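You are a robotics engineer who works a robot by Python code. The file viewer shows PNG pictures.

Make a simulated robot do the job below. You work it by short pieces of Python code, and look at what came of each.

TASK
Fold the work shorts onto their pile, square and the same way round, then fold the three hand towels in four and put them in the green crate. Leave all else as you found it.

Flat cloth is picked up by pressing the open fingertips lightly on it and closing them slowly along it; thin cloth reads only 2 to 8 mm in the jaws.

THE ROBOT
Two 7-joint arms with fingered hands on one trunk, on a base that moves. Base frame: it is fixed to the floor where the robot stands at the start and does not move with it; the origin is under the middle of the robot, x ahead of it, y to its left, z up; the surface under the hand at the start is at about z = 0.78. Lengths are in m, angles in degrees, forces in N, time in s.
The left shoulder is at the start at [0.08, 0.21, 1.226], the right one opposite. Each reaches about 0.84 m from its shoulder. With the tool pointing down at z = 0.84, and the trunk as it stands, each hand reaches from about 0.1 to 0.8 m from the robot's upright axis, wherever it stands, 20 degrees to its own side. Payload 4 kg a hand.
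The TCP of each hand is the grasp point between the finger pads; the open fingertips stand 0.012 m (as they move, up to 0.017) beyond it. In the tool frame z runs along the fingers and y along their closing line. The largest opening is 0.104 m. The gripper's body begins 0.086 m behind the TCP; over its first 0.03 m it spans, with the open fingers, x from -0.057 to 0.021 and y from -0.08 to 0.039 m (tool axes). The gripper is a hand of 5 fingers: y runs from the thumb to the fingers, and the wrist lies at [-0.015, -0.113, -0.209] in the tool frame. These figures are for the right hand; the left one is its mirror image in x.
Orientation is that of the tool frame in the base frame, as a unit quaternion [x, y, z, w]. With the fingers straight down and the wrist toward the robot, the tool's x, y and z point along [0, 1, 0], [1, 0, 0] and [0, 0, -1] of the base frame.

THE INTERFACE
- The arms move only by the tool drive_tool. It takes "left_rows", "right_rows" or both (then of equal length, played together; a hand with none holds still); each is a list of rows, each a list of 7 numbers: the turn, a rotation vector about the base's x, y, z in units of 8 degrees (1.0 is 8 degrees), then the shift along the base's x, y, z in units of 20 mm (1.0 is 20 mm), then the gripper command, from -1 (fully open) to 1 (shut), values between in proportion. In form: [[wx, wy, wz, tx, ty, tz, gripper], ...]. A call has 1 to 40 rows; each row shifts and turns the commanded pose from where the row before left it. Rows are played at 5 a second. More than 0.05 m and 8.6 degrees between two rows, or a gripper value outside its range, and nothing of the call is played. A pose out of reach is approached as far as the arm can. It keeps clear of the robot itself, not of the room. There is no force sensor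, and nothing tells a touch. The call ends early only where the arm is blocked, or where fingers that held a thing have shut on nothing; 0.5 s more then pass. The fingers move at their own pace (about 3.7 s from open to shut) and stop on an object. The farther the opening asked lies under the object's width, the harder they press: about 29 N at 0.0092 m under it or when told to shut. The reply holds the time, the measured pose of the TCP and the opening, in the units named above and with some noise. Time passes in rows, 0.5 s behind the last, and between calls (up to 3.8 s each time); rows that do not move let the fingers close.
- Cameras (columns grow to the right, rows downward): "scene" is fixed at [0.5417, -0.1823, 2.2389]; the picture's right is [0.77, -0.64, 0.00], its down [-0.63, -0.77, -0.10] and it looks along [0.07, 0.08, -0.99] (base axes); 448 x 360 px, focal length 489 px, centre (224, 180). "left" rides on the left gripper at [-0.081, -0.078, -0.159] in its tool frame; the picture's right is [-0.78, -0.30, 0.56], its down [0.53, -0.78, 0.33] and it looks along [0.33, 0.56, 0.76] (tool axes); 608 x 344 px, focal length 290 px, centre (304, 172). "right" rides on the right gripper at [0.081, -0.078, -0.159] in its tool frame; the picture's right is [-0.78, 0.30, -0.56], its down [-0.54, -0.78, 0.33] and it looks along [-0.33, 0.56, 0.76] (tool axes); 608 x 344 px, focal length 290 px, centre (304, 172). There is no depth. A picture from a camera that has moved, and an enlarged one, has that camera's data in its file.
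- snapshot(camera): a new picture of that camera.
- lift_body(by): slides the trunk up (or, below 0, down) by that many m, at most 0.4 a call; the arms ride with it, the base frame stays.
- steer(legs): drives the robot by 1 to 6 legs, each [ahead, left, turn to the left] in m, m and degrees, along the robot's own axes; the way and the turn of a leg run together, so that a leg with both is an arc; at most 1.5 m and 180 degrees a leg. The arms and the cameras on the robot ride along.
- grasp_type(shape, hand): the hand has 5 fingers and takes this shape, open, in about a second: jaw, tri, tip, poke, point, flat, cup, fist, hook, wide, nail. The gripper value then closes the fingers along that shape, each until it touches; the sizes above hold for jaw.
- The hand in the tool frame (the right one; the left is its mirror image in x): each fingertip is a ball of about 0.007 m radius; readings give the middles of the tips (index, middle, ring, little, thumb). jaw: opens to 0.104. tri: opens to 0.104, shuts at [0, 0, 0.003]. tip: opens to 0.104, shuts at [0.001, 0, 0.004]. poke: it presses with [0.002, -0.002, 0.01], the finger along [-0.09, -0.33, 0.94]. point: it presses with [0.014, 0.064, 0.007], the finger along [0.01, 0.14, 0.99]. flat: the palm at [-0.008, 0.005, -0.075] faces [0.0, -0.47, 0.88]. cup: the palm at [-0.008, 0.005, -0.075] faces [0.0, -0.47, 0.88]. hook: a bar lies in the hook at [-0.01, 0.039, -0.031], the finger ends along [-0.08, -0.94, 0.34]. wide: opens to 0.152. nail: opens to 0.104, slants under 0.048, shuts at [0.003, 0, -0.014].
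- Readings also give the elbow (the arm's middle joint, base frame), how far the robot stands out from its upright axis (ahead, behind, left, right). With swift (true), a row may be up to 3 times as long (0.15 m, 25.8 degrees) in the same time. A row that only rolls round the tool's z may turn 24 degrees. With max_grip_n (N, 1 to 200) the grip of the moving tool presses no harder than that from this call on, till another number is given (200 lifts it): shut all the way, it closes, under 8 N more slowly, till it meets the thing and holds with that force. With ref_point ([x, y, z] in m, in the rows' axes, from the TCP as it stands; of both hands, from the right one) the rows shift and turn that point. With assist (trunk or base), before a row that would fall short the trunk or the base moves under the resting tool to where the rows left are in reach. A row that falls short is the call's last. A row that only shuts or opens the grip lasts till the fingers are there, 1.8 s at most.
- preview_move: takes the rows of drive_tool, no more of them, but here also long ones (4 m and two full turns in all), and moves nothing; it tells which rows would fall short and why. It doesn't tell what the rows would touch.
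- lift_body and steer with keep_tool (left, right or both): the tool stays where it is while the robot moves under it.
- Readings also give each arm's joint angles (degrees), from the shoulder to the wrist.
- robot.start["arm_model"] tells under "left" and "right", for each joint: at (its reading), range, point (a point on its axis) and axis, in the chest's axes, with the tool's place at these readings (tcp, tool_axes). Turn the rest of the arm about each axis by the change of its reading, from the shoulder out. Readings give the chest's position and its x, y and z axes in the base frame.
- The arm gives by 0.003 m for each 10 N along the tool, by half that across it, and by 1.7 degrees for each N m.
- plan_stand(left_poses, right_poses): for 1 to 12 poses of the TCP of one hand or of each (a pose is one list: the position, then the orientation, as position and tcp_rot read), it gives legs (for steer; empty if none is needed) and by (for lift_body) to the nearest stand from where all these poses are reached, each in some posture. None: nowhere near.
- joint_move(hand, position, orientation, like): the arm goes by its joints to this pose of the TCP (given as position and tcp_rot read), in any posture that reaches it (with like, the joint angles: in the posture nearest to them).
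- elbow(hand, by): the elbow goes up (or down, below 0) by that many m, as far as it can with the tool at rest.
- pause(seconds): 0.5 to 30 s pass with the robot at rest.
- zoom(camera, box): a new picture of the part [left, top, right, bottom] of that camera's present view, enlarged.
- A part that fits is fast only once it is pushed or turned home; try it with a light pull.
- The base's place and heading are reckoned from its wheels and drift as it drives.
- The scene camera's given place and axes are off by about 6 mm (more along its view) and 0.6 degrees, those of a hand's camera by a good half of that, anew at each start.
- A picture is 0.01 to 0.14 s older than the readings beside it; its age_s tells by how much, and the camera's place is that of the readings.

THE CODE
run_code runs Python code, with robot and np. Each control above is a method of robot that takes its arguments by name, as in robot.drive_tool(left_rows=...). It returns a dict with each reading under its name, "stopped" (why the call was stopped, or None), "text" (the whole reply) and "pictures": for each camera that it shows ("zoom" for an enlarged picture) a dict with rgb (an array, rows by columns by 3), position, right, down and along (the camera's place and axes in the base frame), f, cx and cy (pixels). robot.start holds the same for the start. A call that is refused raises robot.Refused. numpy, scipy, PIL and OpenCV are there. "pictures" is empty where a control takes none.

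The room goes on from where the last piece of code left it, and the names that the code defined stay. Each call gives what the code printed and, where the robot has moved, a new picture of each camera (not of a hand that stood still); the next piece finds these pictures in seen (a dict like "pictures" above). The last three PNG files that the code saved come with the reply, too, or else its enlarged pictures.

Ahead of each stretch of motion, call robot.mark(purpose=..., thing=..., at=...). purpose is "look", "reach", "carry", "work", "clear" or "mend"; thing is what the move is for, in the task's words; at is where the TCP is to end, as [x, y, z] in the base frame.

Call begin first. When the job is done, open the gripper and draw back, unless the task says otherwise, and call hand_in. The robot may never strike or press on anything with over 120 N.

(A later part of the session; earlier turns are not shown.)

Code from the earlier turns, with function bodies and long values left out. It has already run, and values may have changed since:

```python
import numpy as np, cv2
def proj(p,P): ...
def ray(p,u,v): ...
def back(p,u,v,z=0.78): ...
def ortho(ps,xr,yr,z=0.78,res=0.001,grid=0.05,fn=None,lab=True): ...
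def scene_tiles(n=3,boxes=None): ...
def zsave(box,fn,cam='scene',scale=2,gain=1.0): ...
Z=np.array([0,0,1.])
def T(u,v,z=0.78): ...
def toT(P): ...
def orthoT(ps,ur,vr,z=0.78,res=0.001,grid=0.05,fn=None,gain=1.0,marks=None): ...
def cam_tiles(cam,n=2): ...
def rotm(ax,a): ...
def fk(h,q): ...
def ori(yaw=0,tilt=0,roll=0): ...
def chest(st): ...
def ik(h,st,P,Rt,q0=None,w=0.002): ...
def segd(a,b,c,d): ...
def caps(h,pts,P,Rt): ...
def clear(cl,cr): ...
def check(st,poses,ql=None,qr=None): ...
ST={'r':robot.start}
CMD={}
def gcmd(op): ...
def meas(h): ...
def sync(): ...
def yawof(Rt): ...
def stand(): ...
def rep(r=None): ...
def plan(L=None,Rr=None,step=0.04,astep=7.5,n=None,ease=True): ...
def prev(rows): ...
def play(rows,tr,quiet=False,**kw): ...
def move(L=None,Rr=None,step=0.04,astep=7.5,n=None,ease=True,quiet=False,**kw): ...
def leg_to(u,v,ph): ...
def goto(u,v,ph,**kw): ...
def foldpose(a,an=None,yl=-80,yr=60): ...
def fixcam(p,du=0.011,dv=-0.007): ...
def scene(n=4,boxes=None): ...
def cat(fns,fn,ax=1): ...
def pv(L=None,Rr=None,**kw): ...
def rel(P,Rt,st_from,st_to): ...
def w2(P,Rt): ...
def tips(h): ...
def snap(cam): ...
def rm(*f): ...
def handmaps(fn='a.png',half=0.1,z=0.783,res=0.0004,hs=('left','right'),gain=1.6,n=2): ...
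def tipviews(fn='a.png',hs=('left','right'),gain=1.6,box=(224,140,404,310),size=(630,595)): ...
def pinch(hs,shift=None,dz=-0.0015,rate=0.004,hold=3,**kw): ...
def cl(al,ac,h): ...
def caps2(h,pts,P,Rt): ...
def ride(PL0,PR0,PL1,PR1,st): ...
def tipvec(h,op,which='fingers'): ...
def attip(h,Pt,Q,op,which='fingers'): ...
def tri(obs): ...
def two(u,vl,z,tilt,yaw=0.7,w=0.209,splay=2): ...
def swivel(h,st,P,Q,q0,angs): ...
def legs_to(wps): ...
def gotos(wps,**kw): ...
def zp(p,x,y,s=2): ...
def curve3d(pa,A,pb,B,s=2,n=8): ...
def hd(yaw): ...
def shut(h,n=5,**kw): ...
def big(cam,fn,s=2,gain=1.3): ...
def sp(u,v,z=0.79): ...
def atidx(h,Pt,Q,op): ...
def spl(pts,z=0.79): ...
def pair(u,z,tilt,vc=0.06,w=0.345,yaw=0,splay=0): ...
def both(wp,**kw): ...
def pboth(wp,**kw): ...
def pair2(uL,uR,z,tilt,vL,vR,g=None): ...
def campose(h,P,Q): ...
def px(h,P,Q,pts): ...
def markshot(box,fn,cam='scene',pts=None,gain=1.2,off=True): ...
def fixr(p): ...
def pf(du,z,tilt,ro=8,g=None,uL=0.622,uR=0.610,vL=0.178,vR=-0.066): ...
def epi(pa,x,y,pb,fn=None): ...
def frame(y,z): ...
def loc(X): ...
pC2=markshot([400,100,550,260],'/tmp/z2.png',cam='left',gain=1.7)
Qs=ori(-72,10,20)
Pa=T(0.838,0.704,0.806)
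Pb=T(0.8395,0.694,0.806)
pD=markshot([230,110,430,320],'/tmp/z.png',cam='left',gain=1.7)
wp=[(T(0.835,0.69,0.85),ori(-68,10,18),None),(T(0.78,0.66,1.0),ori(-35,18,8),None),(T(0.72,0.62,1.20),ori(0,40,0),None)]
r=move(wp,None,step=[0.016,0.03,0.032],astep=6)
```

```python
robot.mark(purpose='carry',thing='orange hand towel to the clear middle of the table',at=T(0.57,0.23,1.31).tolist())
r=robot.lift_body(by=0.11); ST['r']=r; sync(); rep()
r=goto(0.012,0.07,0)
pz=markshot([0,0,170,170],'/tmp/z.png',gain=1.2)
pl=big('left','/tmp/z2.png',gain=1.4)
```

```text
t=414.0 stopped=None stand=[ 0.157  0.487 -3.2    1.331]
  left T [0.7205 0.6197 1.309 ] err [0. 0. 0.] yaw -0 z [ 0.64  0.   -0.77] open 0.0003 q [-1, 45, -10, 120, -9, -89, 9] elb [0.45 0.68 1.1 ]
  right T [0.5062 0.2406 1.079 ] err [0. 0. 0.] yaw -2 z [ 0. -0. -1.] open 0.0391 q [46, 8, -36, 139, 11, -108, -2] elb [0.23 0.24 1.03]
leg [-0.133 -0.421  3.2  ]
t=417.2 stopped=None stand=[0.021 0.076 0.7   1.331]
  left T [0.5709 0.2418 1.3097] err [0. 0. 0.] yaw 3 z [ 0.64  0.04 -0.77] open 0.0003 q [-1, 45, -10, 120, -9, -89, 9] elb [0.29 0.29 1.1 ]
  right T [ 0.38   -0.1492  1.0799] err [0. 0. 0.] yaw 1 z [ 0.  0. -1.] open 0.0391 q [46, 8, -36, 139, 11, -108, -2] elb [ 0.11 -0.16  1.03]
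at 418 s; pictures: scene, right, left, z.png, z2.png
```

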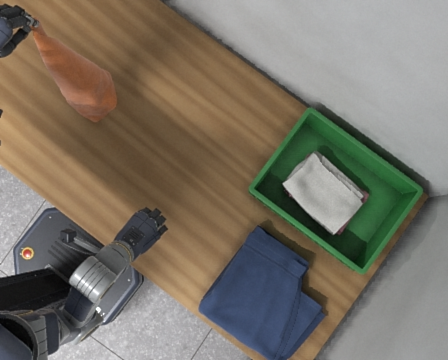

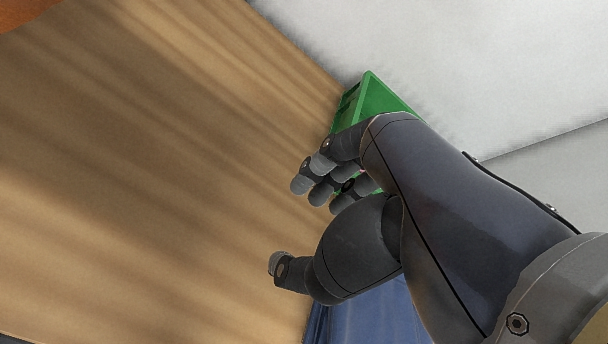

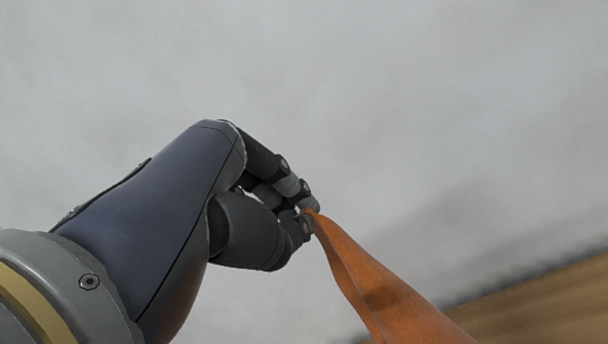

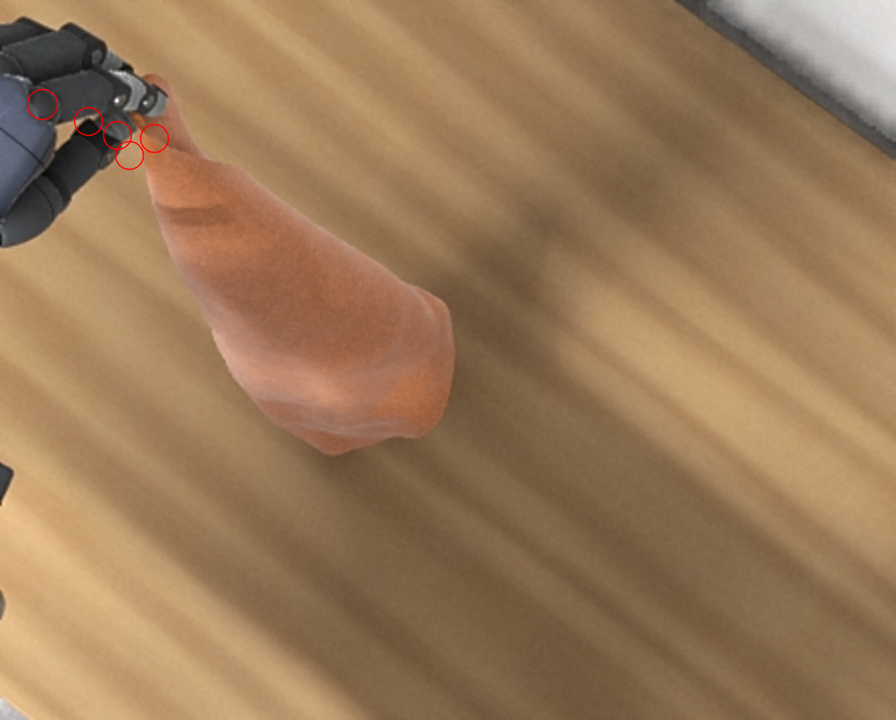

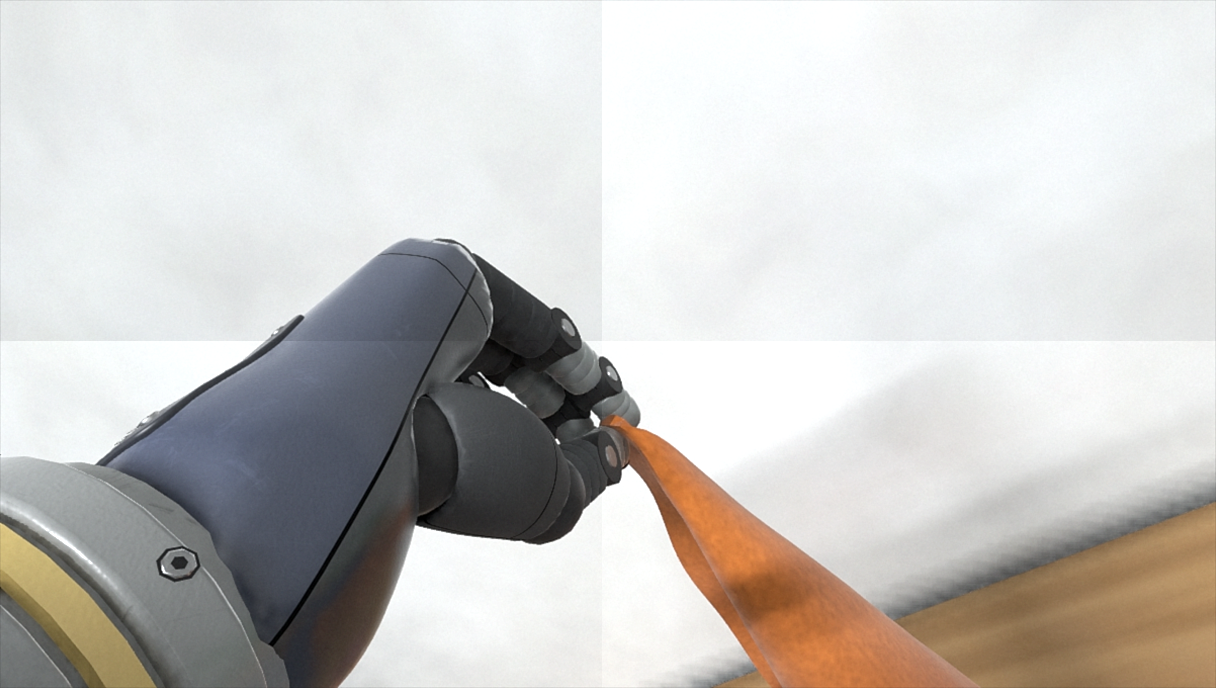

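```python
P=T(0.47,0.03,1.0); Q=ori(52,18,10)
print(px('right',P,Q,[T(0.58,0.24,z) for z in (0.8,0.9,1.0,1.1)]))
check(stand(),[(*CMD['left'],P,Q)],np.array([-1,45,-10,120,-9,-89,9.]),np.array([46,8,-36,139,11,-108,-2.]))
r=pv(None,[(P,Q,None)])
```

```text
[[238, 169], [261, 125], [293, 65], [337, -18]]
L [ -1.  45. -10. 120.  -9. -89.  10.] 0.000 0 elb [0.29 0.29 1.11] | R [ 36.  11. -39. 103.  50. -74. -38.] 0.000 0 elb [ 0.13 -0.17  1.03] clr 0.240
10 rows: every row is in reach
at 422 s; pictures: scene
```

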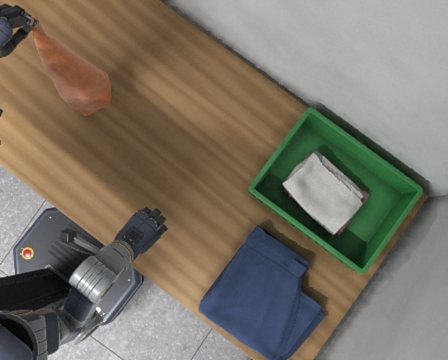

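```python
P=T(0.46,0.04,1.0); Q=ori(42,18,10)
robot.mark(purpose='reach',thing='orange hand towel (second corner)',at=T(0.55,0.2,0.92).tolist())
r=move(None,[(P,Q,None)])
pr=markshot([60,0,360,260],'/tmp/z.png',cam='right',gain=1.3)
pz=markshot([10,10,150,150],'/tmp/z2.png',gain=1.2)
```

```text
t=424.7 stopped=None stand=[0.021 0.076 0.7   1.331]
  left T [0.5714 0.2434 1.3094] err [ 0.5  1.5 -0.3] yaw 3 z [ 0.64  0.04 -0.77] open 0.0003 q [-1, 45, -10, 120, -9, -89, 9] elb [0.29 0.29 1.1 ]
  right T [0.4604 0.0397 1.0002] err [ 0.4 -0.3  0.2] yaw 39 z [ 0.12  0.33 -0.94] open 0.0391 q [36, 2, -42, 110, 38, -68, -29] elb [ 0.09 -0.14  1.03]
at 425 s; pictures: scene, right, z.png, z2.png
```

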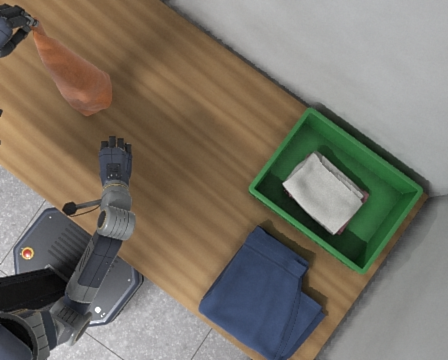

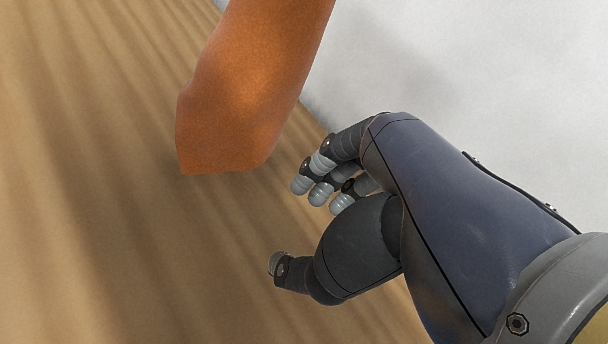

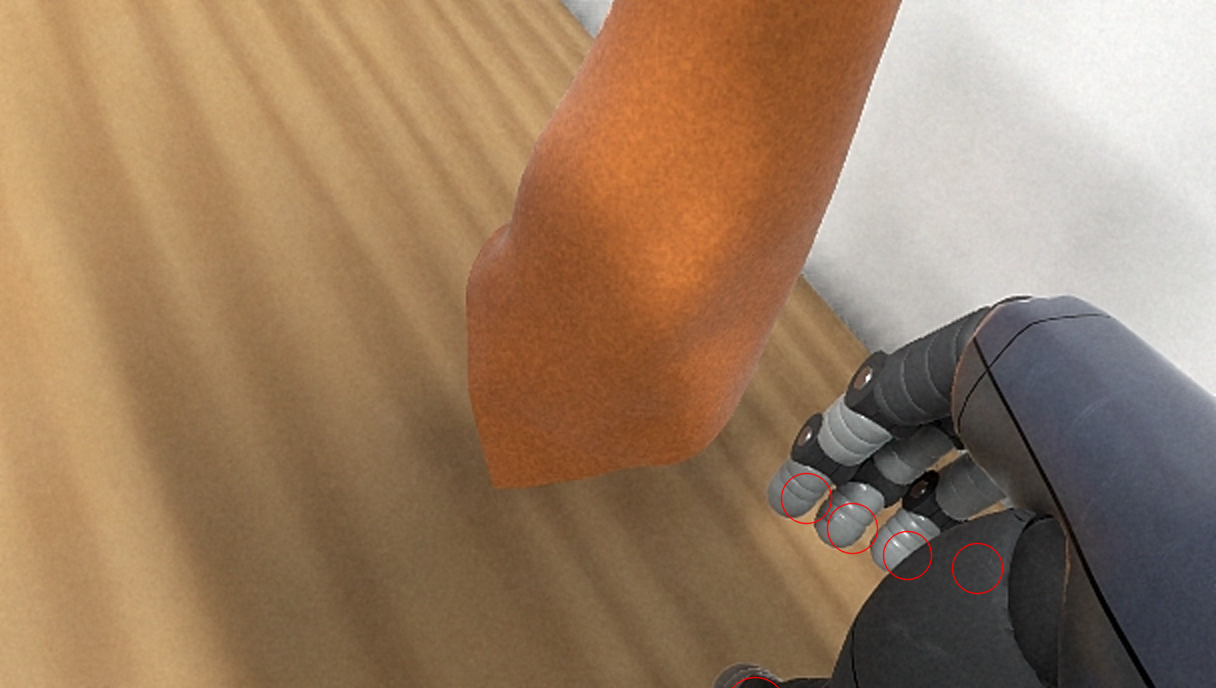

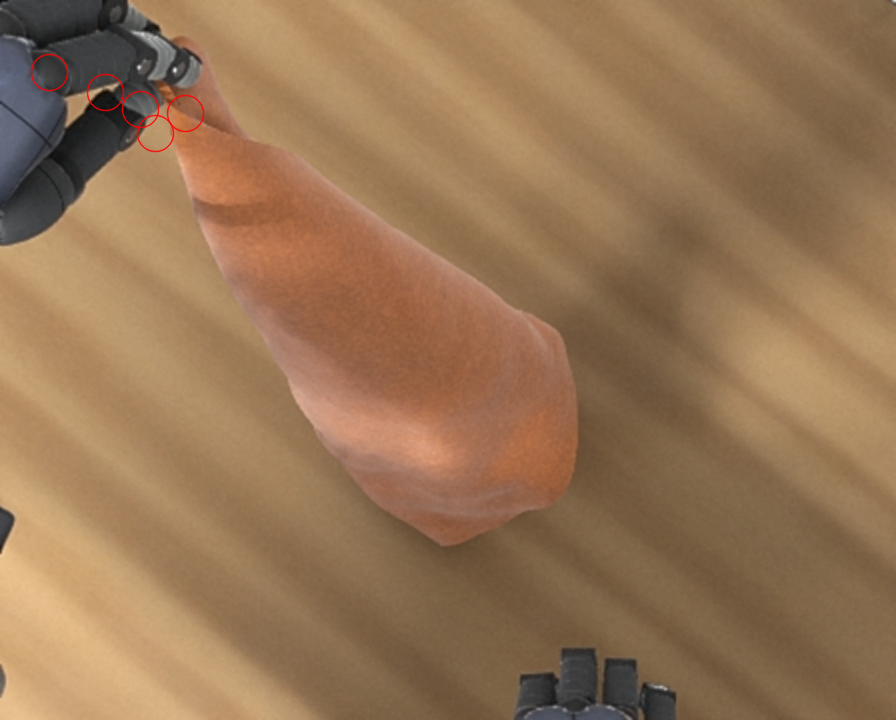

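```python
OFF=[0.006,0.004]
pz=markshot([10,10,150,150],'/tmp/z2.png',gain=1.2)
print('C3',tri([(fixr(pr),493/2,489/2),(pz,445/2,546/2)]))
ql=np.array([-1,45,-10,120,-9,-89,9.])
for (u,v,z,y,t,ro) in [(0.58,0.2,1.32,-45,42,0),(0.57,0.15,1.32,-90,45,0),(0.55,0.15,1.32,-110,45,20),(0.52,0.12,1.32,-120,40,35),(0.52,0.12,1.32,-135,25,50)]:
    q,e,a,pts=ik('left',stand(),T(u,v,z),ori(y,t,ro),ql); ql=q; print((u,v,z,y,t,ro),np.round(q),round(e,3),round(a),'z',np.round(toT(ori(y,t,ro)[:,2]),2),'wrist',np.round(toT(pts[5]),2),'elb',np.round(toT(pts[3]),2))
```

```text
C3 (array([0.51840771, 0.23501165, 0.78835665]), [0.0068, 0.0068])
(0.58, 0.2, 1.32, -45, 42, 0) [  5.  51.  11. 100.  52. -91. -28.] 0.0 0 z [ 0.47 -0.47 -0.74] wrist [0.43 0.37 1.4 ] elb [0.32 0.3  1.13]
(0.57, 0.15, 1.32, -90, 45, 0) [   2.   68.   16.   60.   77. -111.  -55.] 0.0 0 z [ 0.   -0.71 -0.71] wrist [0.58 0.38 1.39] elb [0.37 0.29 1.2 ]
(0.55, 0.15, 1.32, -110, 45, 20) [   9.   72.   -3.   47.   99. -115.  -81.] 0.0 0 z [-0.01 -0.75 -0.66] wrist [0.62 0.37 1.39] elb [0.37 0.34 1.22]
(0.52, 0.12, 1.32, -120, 40, 35) [   8.   70.   -8.   57.  104. -115.  -91.] 0.0 0 z [ 0.06 -0.78 -0.63] wrist [0.6  0.33 1.4 ] elb [0.37 0.33 1.21]
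(0.52, 0.12, 1.32, -135, 25, 50) [  11.   71.  -15.   60.  105. -115. -107.] 0.0 0 z [ 0.19 -0.79 -0.58] wrist [0.59 0.33 1.42] elb [0.37 0.35 1.22]
at 429 s; pictures: z2.png
```

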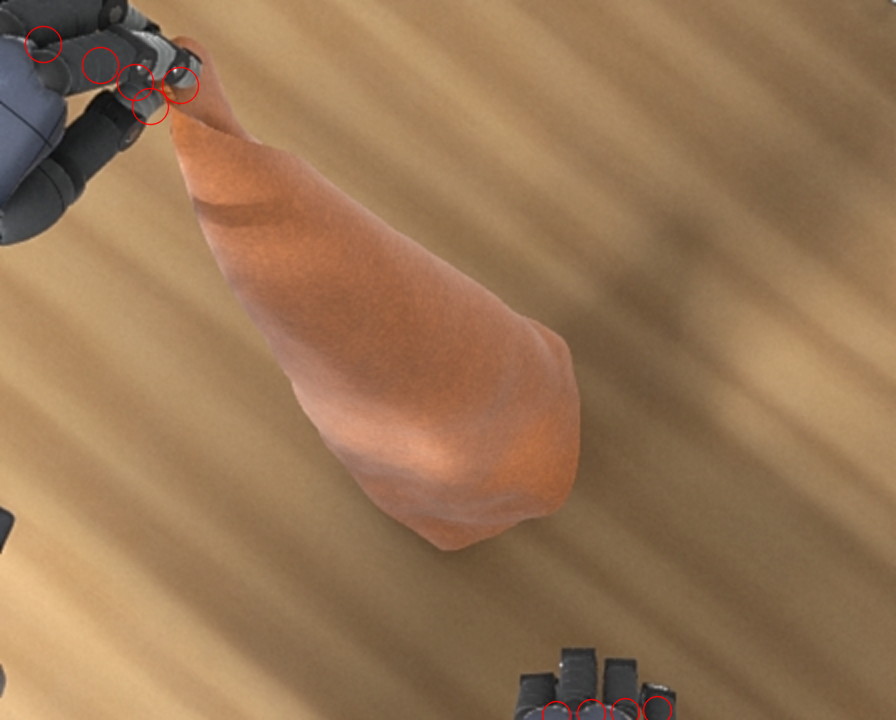

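```python
wp=[(T(0.58,0.21,1.32),ori(-45,44,0),None),(T(0.585,0.18,1.32),ori(-92,48,0),None)]
r=pv(wp,None,astep=5); assert 'every row' in r['text']
robot.mark(purpose='work',thing='orange hand towel (turn its open side round)',at=wp[-1][0].tolist())
r=move(wp,None,astep=5)
pr=markshot([60,0,360,260],'/tmp/z.png',cam='right',gain=1.3)
pz=markshot([20,10,170,160],'/tmp/z2.png',gain=1.2)
pl=big('left','/tmp/z3.png',gain=1.4)
```

```text
22 rows: every row is in reach
t=434.7 stopped=None stand=[0.021 0.076 0.7   1.331]
  left T [0.5853 0.1825 1.3201] err [0.3 2.5 0.1] yaw -92 z [-0.03 -0.74 -0.67] open 0.0 q [11, 70, 6, 50, 88, -109, -60] elb [0.37 0.34 1.21]
  right T [0.4608 0.0398 0.9998] err [ 0.8 -0.2 -0.2] yaw 39 z [ 0.12  0.33 -0.94] open 0.0391 q [36, 2, -42, 110, 38, -68, -29] elb [ 0.09 -0.14  1.03]
at 436 s; pictures: scene, left, z.png, z2.png, z3.png
```

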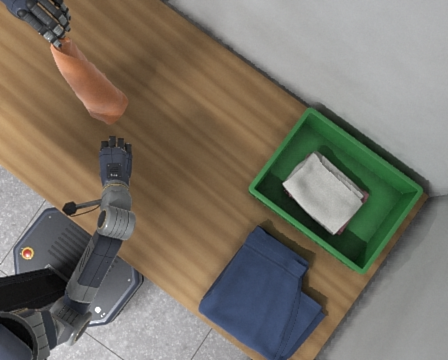

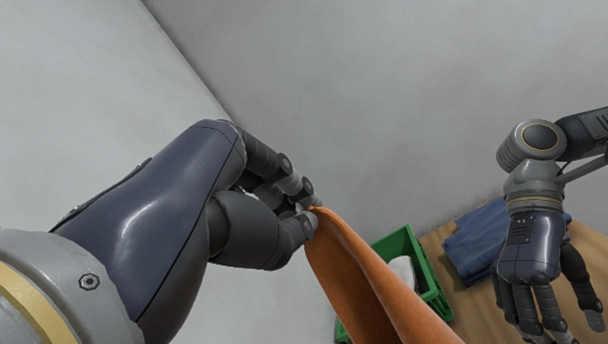

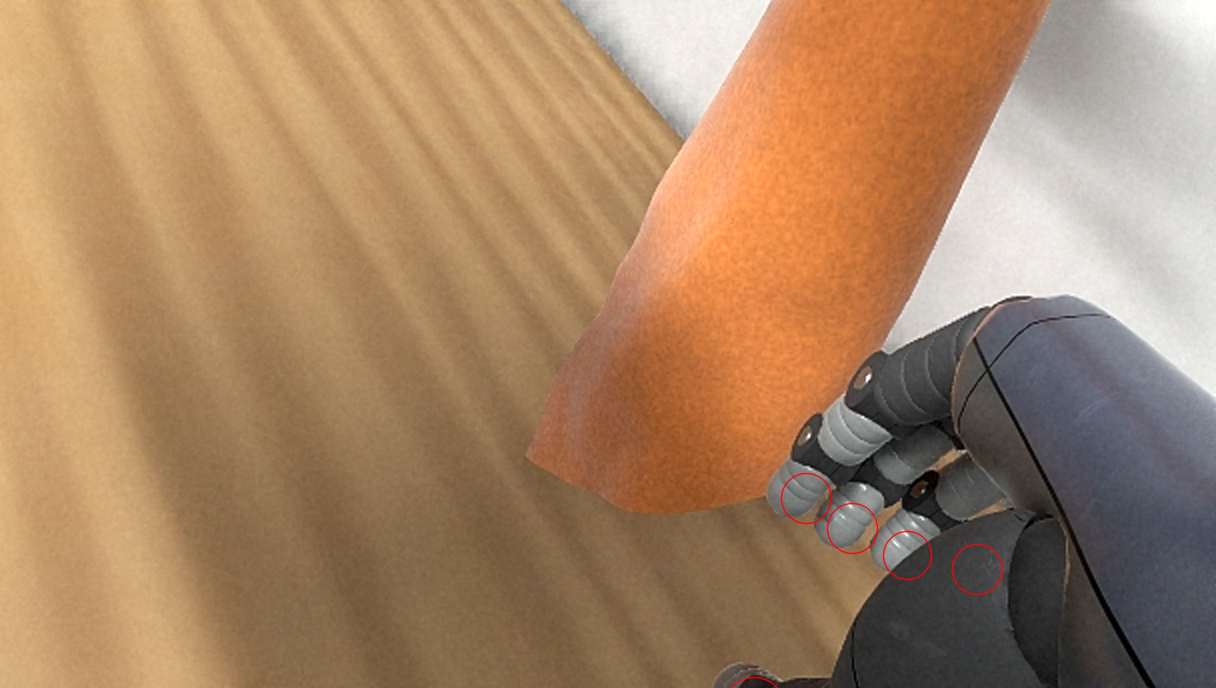

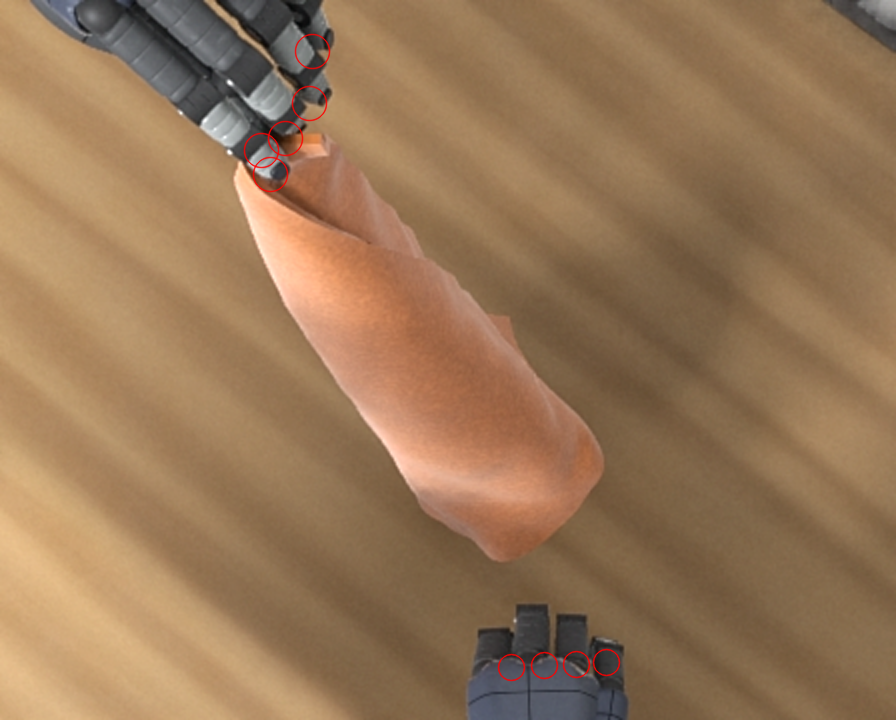

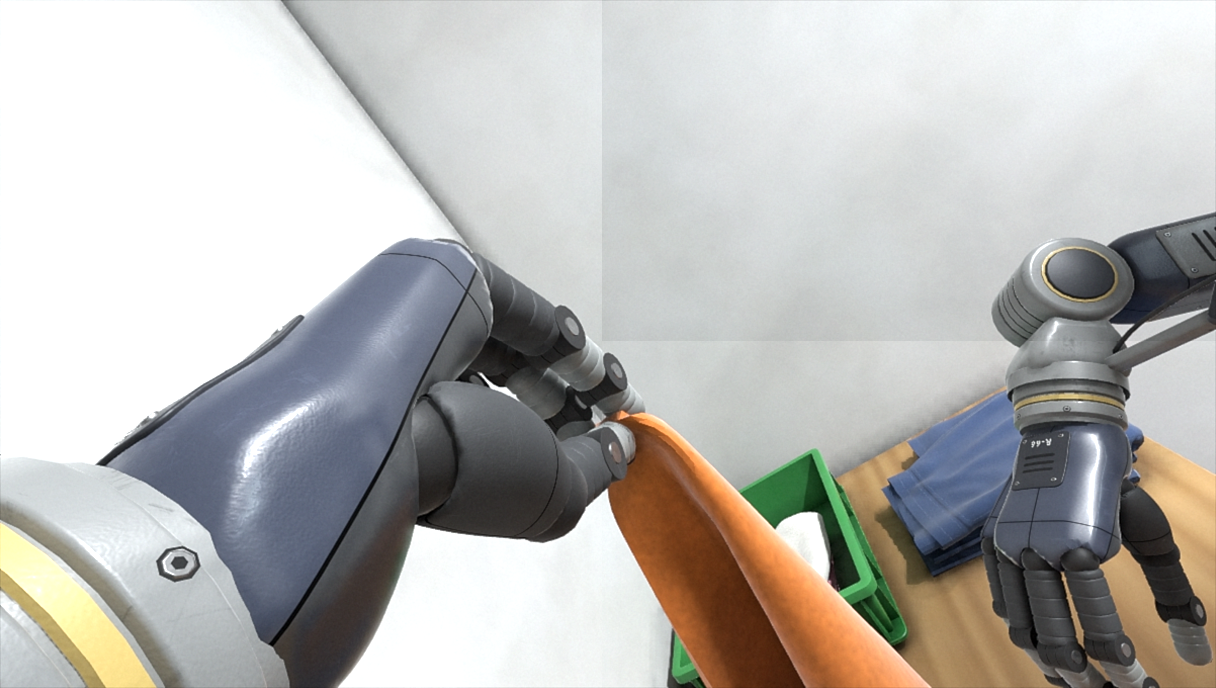

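```python
pr=markshot([60,0,360,260],'/tmp/z.png',cam='right',gain=1.3)
pz=markshot([40,20,150,135],'/tmp/z2.png',gain=1.2)
pl=markshot([280,180,520,344],'/tmp/z3.png',cam='left',gain=1.5)
```

```text
at 437 s; pictures: z.png, z2.png, z3.png
```

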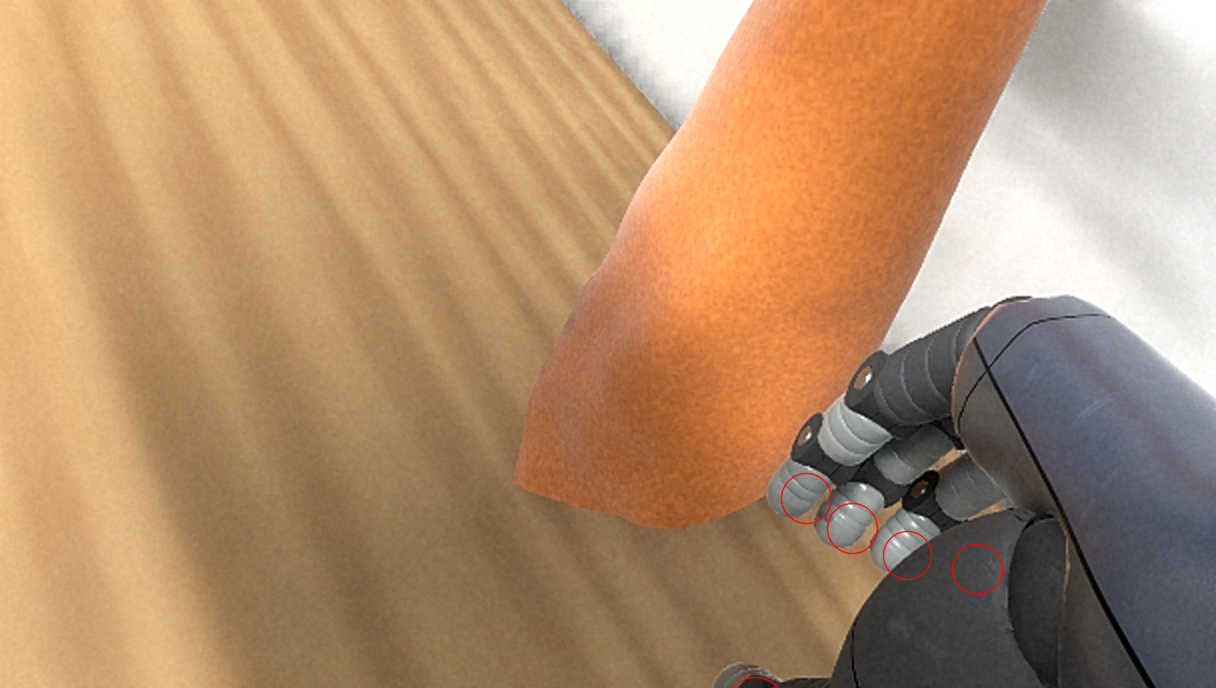

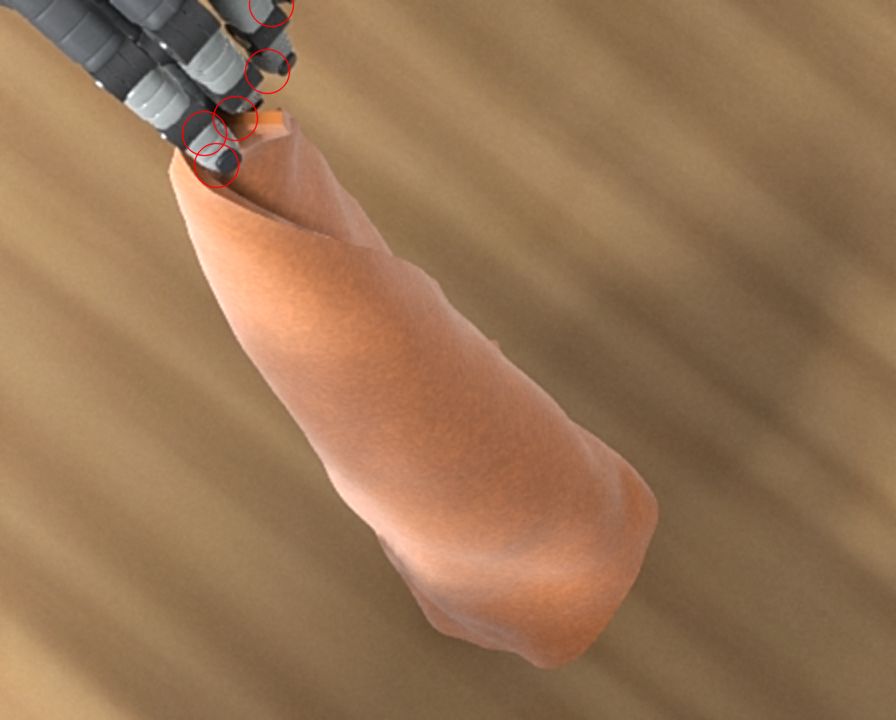

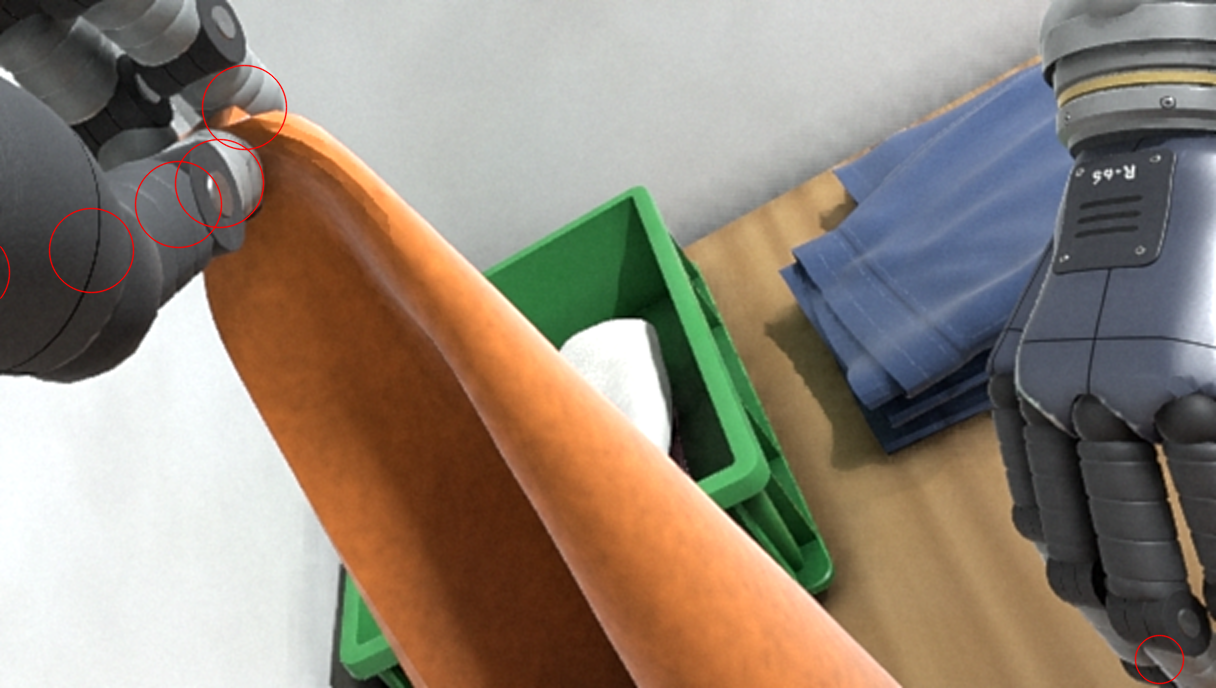

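```python
Lw=[(T(0.66,0.22,1.30),ori(-92,44,8),None),(T(0.58,0.215,1.23),ori(-92,35,12),None),(T(0.49,0.21,1.14),ori(-92,25,18),None),(T(0.41,0.205,1.04),ori(-92,15,25),None)]
Rw=[(T(0.48,0.03,1.0),ori(50,14,8),None),(T(0.52,0.02,0.99),ori(60,8,5),None),(T(0.56,0.02,0.97),ori(70,3,2),None),(T(0.59,0.03,0.95),ori(78,0,0),None)]
check(stand(),[(a[0],a[1],b[0],b[1]) for a,b in zip(Lw,Rw)]+[(Lw[-1][0],Lw[-1][1],T(0.59,0.2,0.82),ori(90,-10))],np.array([11,70,6,50,88,-109,-60.]),np.array([36,2,-42,110,38,-68,-29.]))
r=pv(Lw,Rw,step=0.028)
```

```text
L [  15.   93.    0.    2.   82. -107.  -96.] 0.001 0 elb [0.39 0.37 1.33] | R [ 34.  14. -42. 102.  45. -74. -32.] 0.000 0 elb [ 0.14 -0.18  1.04] clr 0.290
L [  16.   61.   -0.   58.   81. -111.  -77.] 0.000 0 elb [0.34 0.36 1.17] | R [ 28.  29. -42.  88.  53. -78. -39.] 0.000 0 elb [ 0.21 -0.21  1.06] clr 0.203
L [  19.   37.   -3.   91.   75. -112.  -78.] 0.000 0 elb [0.25 0.34 1.08] | R [ 21.  40. -42.  71.  58. -77. -50.] 0.000 0 elb [ 0.27 -0.21  1.09] clr 0.162
L [  20.    9.   -4.  112.   61. -107.  -95.] 0.000 0 elb [0.12 0.3  1.03] | R [ 14.  48. -42.  55.  61. -75. -61.] 0.000 0 elb [ 0.3  -0.19  1.12] clr 0.186
L [  20.    9.   -4.  112.   61. -107.  -95.] 0.000 0 elb [0.12 0.3  1.03] | R [-26.  61. -37.   2.  66. -49. -79.] 0.018 5 elb [ 0.33 -0.03  1.17] clr 0.058
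19 rows: every row is in reach
at 437 s; pictures: scene
```

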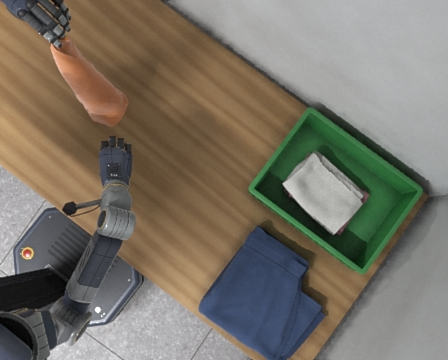

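```python
Lw=[(T(0.615,0.11,1.30),ori(-92,44,10),None),(T(0.545,0.115,1.235),ori(-92,35,14),None),(T(0.46,0.13,1.145),ori(-92,25,20),None),(T(0.385,0.15,1.05),ori(-90,15,28),None)]
Rw=[(T(0.47,-0.05,1.0),ori(48,14,8),None),(T(0.50,-0.08,0.99),ori(58,8,5),None),(T(0.53,-0.08,0.97),ori(68,3,2),None),(T(0.55,-0.06,0.95),ori(78,0,0),None)]
check(stand(),[(a[0],a[1],b[0],b[1]) for a,b in zip(Lw,Rw)]+[(Lw[-1][0],Lw[-1][1],T(0.55,0.1,0.82),ori(90,-10))],np.array([11,70,6,50,88,-109,-60.]),np.array([36,2,-42,110,38,-68,-29.]))
r=pv(Lw,Rw,step=0.028); assert 'every row' in r['text']
robot.mark(purpose='work',thing='orange hand towel (trail it to bring up the second corner)',at=Lw[-1][0].tolist())
r=move(Lw,Rw,step=0.028)
S=scene(); ps=S
_=orthoT(S,(0.3,0.8),(-0.1,0.35),z=0.81,res=0.0006,fn='/tmp/o.png',gain=1.2)
pr=big('right','/tmp/z.png',gain=1.2)
pl=big('left','/tmp/z3.png',gain=1.4)
```

```text
L [   4.   71.    2.   47.   83. -100.  -73.] 0.000 0 elb [0.37 0.31 1.21] | R [ 45.  12. -36. 104.  50. -84. -43.] 0.000 0 elb [ 0.13 -0.17  1.03] clr 0.256
L [   5.   53.   -1.   76.   79. -103.  -67.] 0.000 0 elb [0.32 0.31 1.14] | R [ 41.  25. -36.  91.  55. -88. -50.] 0.000 0 elb [ 0.18 -0.22  1.05] clr 0.203
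L [   8.   30.   -4.  103.   70. -105.  -71.] 0.000 0 elb [0.23 0.31 1.06] | R [ 36.  34. -38.  79.  57. -87. -59.] 0.000 0 elb [ 0.22 -0.23  1.07] clr 0.181
L [  9.   0.  -3. 122.  56. -98. -90.] 0.000 0 elb [0.08 0.28 1.03] | R [ 29.  40. -40.  68.  59. -85. -67.] 0.000 0 elb [ 0.25 -0.23  1.09] clr 0.204
L [  9.   0.  -3. 122.  56. -98. -90.] 0.000 0 elb [0.08 0.28 1.03] | R [ -6.  48. -43.  31.  59. -62. -72.] 0.000 0 elb [ 0.31 -0.12  1.12] clr 0.078
18 rows: every row is in reach
t=440.6 stopped=None stand=[0.021 0.076 0.7   1.33 ]
  left T [0.3846 0.1518 1.0501] err [-0.4  1.8  0.1] yaw -97 z [ 0.45 -0.26 -0.86] open 0.0 q [12, 0, -5, 123, 56, -99, -90] elb [0.08 0.28 1.03]
  right T [ 0.5501 -0.0606  0.9496] err [ 0.1 -0.6 -0.4] yaw 78 z [ 0.  0. -1.] open 0.0391 q [30, 40, -42, 69, 60, -85, -66] elb [ 0.25 -0.23  1.09]
at 442 s; pictures: scene, right, left, o.png, z.png, z3.png
```

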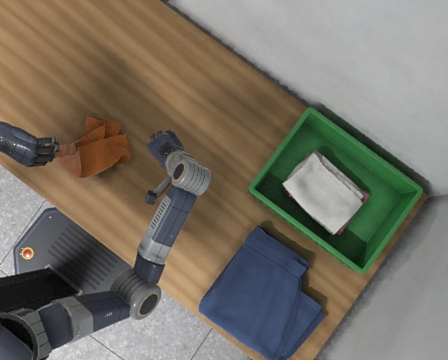

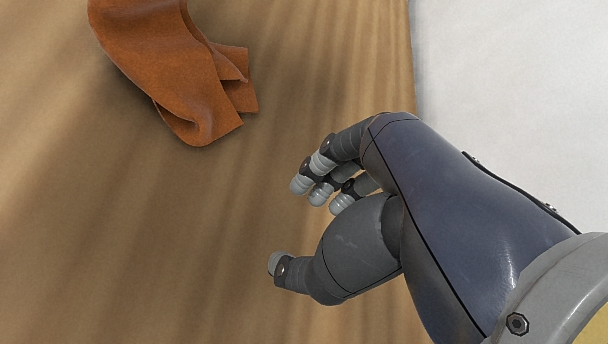

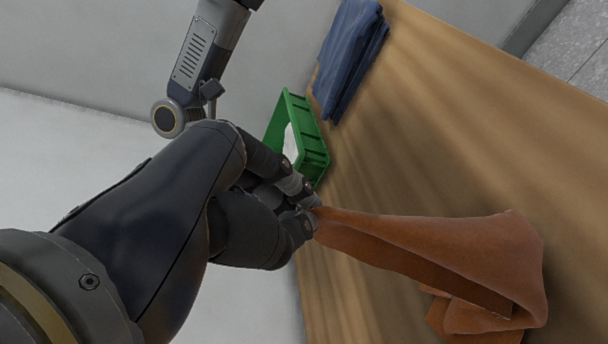

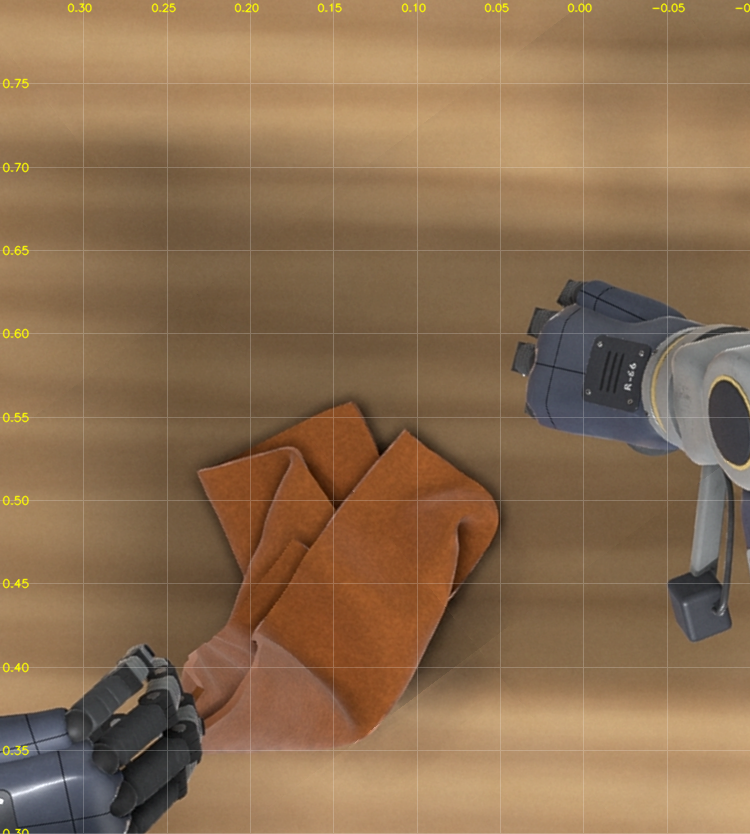

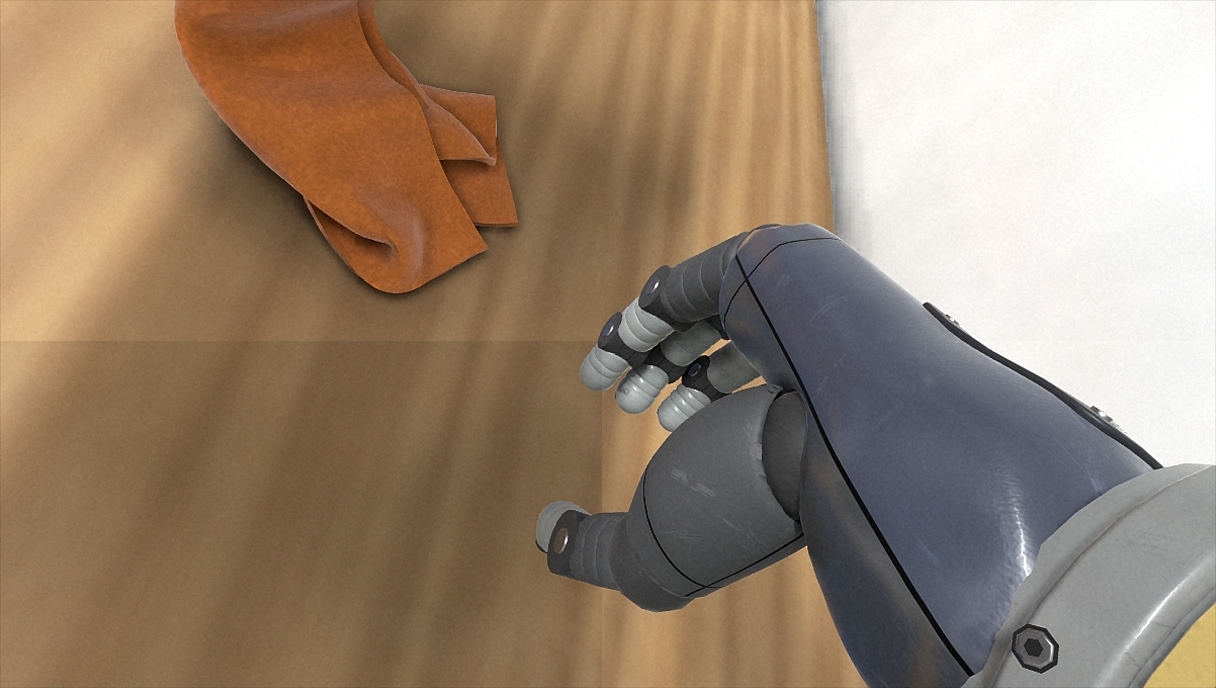

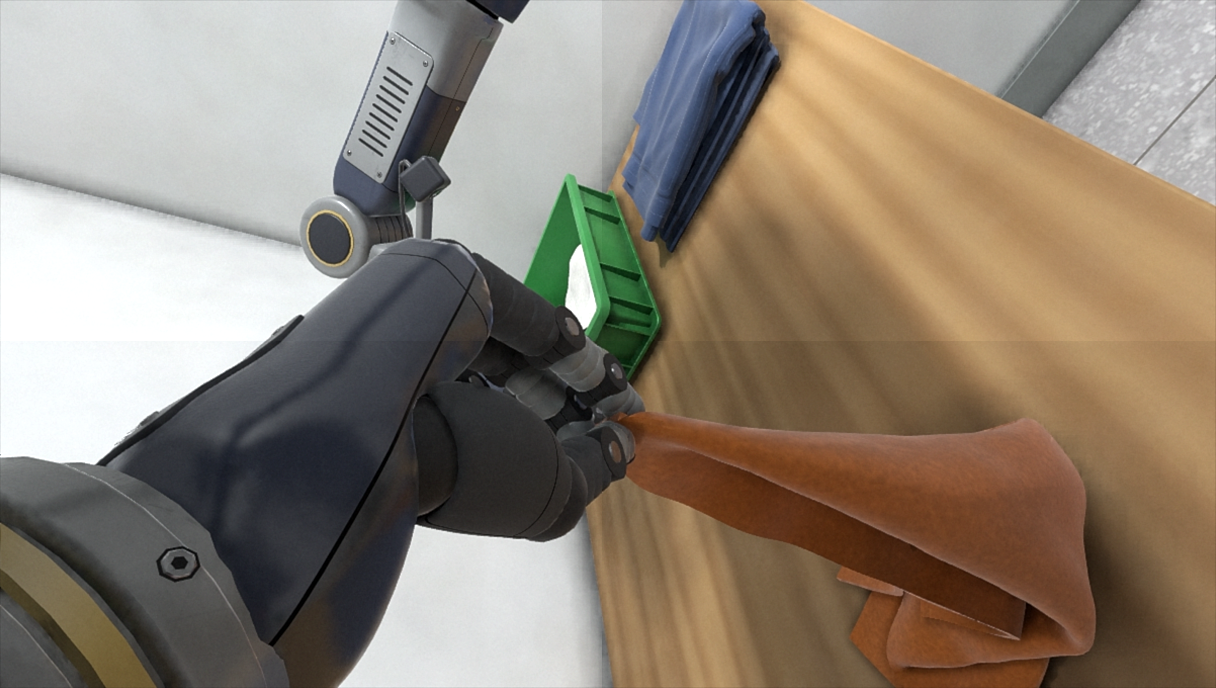

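```python
pr=markshot([140,20,290,160],'/tmp/z.png',cam='right',gain=1.5); pr_=fixr(pr)
pz=markshot([75,105,145,175],'/tmp/z2.png',gain=1.5)
```

```text
at 442 s; pictures: z.png, z2.png
```

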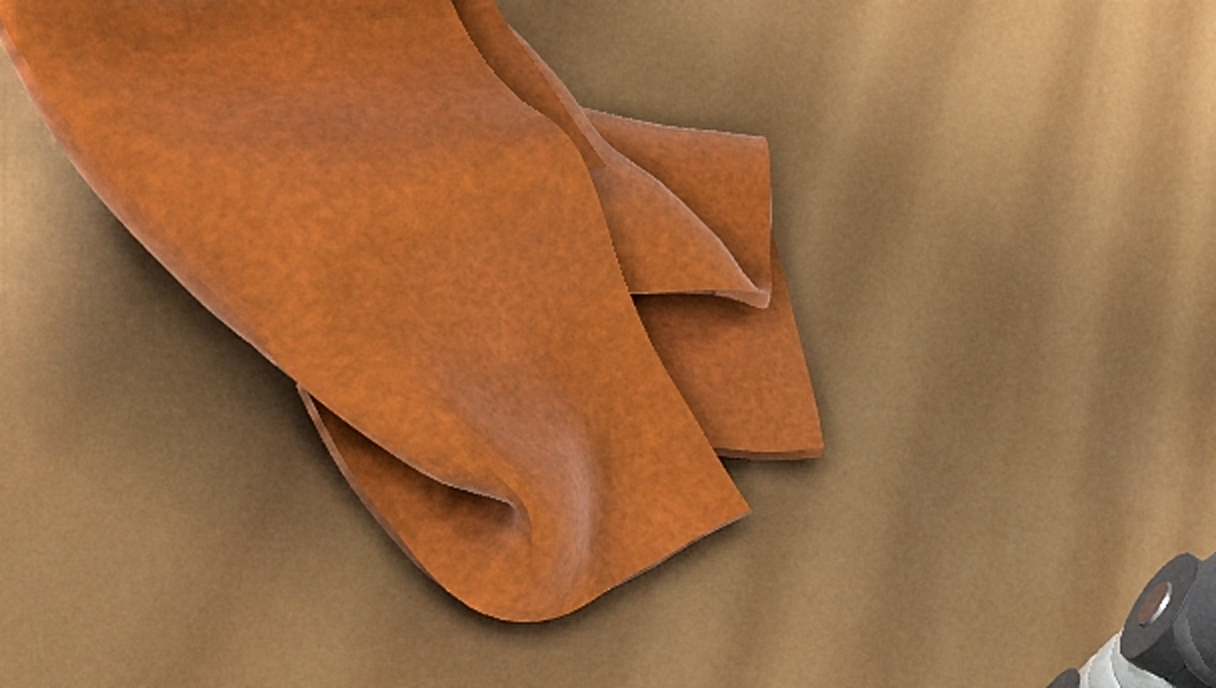

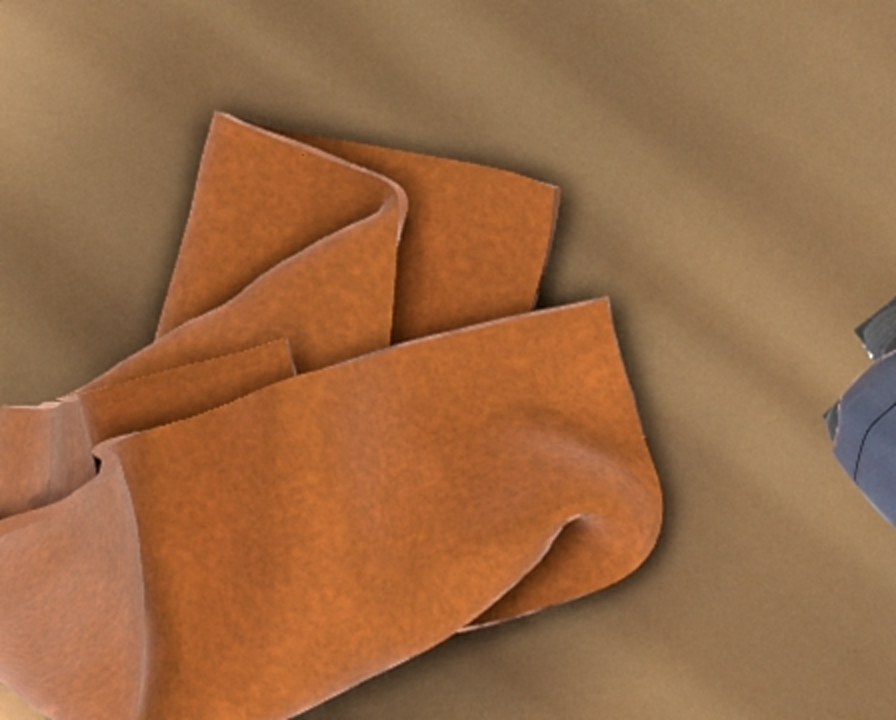

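```python
print('C3',tri([(pr_,822/2,449/2),(pz,556/2,187/2)]))
print('C4',tri([(pr_,749/2,512/2),(pz,608/2,297/2)]))
print('fold',tri([(pr_,766/2,138/2),(pz,216/2,112/2)]))
print(np.round(toT(back(pr_,822/2,449/2,0.7835)),4),np.round(toT(back(pz,556/2,187/2,0.7835)),4))
e=curve3d(pr_,[(749,512),(715,448),(660,360),(630,292),(600,195),(570,135),(520,98),(470,30)],pz,[(608,297),(535,310),(390,348),(297,377),(200,412),(130,435),(100,450)],n=8)
```

```text
C3 (array([0.55909616, 0.15041583, 0.77713036]), [0.0021, 0.0021])
C4 (array([0.5426616 , 0.11699287, 0.77864182]), [0.0017, 0.0017])
fold (array([0.51446473, 0.24035536, 0.78888532]), [0.0034, 0.0034])
[0.5554 0.1463 0.7835] [0.5606 0.1475 0.7835]
[0.542 0.119 0.777] 0.0002
[0.525 0.133 0.78 ] 0.0001
[0.507 0.146 0.783] 0.0001
[0.491 0.155 0.792] 0.0001
[0.477 0.16  0.809] 0.0
[0.463 0.166 0.821] 0.0001
[0.446 0.179 0.813] 0.0001
[0.43  0.189 0.815] 0.0002
at 442 s; pictures: none, as the robot has not moved
```

```python
QA=ori(12,-2); opA=0.027
PA=atidx('right',T(0.524,0.1215,0.7905),QA,opA); print(np.round(toT(PA),4))
Rw=[(T(0.53,0.04,0.90),ori(42,0),gcmd(opA)),(PA+Z*0.05,ori(15,-2),gcmd(opA)),(PA+Z*0.02,QA,gcmd(opA))]
check(stand(),[(*CMD['left'],b[0],b[1]) for b in Rw]+[(*CMD['left'],PA,QA)],np.array([12,0,-5,123,56,-99,-90.]),np.array([30,40,-42,69,60,-85,-66.]))
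for b in Rw: print(np.round(toT(campose('right',b[0],b[1])['position']),3))
print(np.round(toT(campose('left',*CMD['left'])['position']),3))
```

```text
[0.5053 0.1114 0.7952]
L [ 12.   0.  -5. 122.  56. -98. -90.] 0.000 0 elb [0.08 0.28 1.03] | R [ 18.  22. -43.  82.  26. -63. -19.] 0.000 0 elb [ 0.19 -0.18  1.05] clr 0.043
L [ 12.   0.  -5. 122.  56. -98. -90.] 0.000 0 elb [0.08 0.28 1.03] | R [ -2.  21. -44.  73.  -5. -59.  34.] 0.000 0 elb [ 0.19 -0.14  1.04] clr -0.009
L [ 12.   0.  -5. 122.  56. -98. -90.] 0.000 0 elb [0.08 0.28 1.03] | R [ -4.  21. -43.  68.  -8. -55.  41.] 0.000 0 elb [ 0.19 -0.14  1.04] clr -0.007
L [ 12.   0.  -5. 122.  56. -98. -90.] 0.000 0 elb [0.08 0.28 1.03] | R [ -5.  21. -44.  63.  -9. -51.  43.] 0.000 0 elb [ 0.2  -0.14  1.05] clr 0.000
[0.418 0.048 1.059]
[0.414 0.171 1.007]
[0.418 0.176 0.977]
[0.251 0.266 1.13 ]
at 442 s; pictures: none, as the robot has not moved
```

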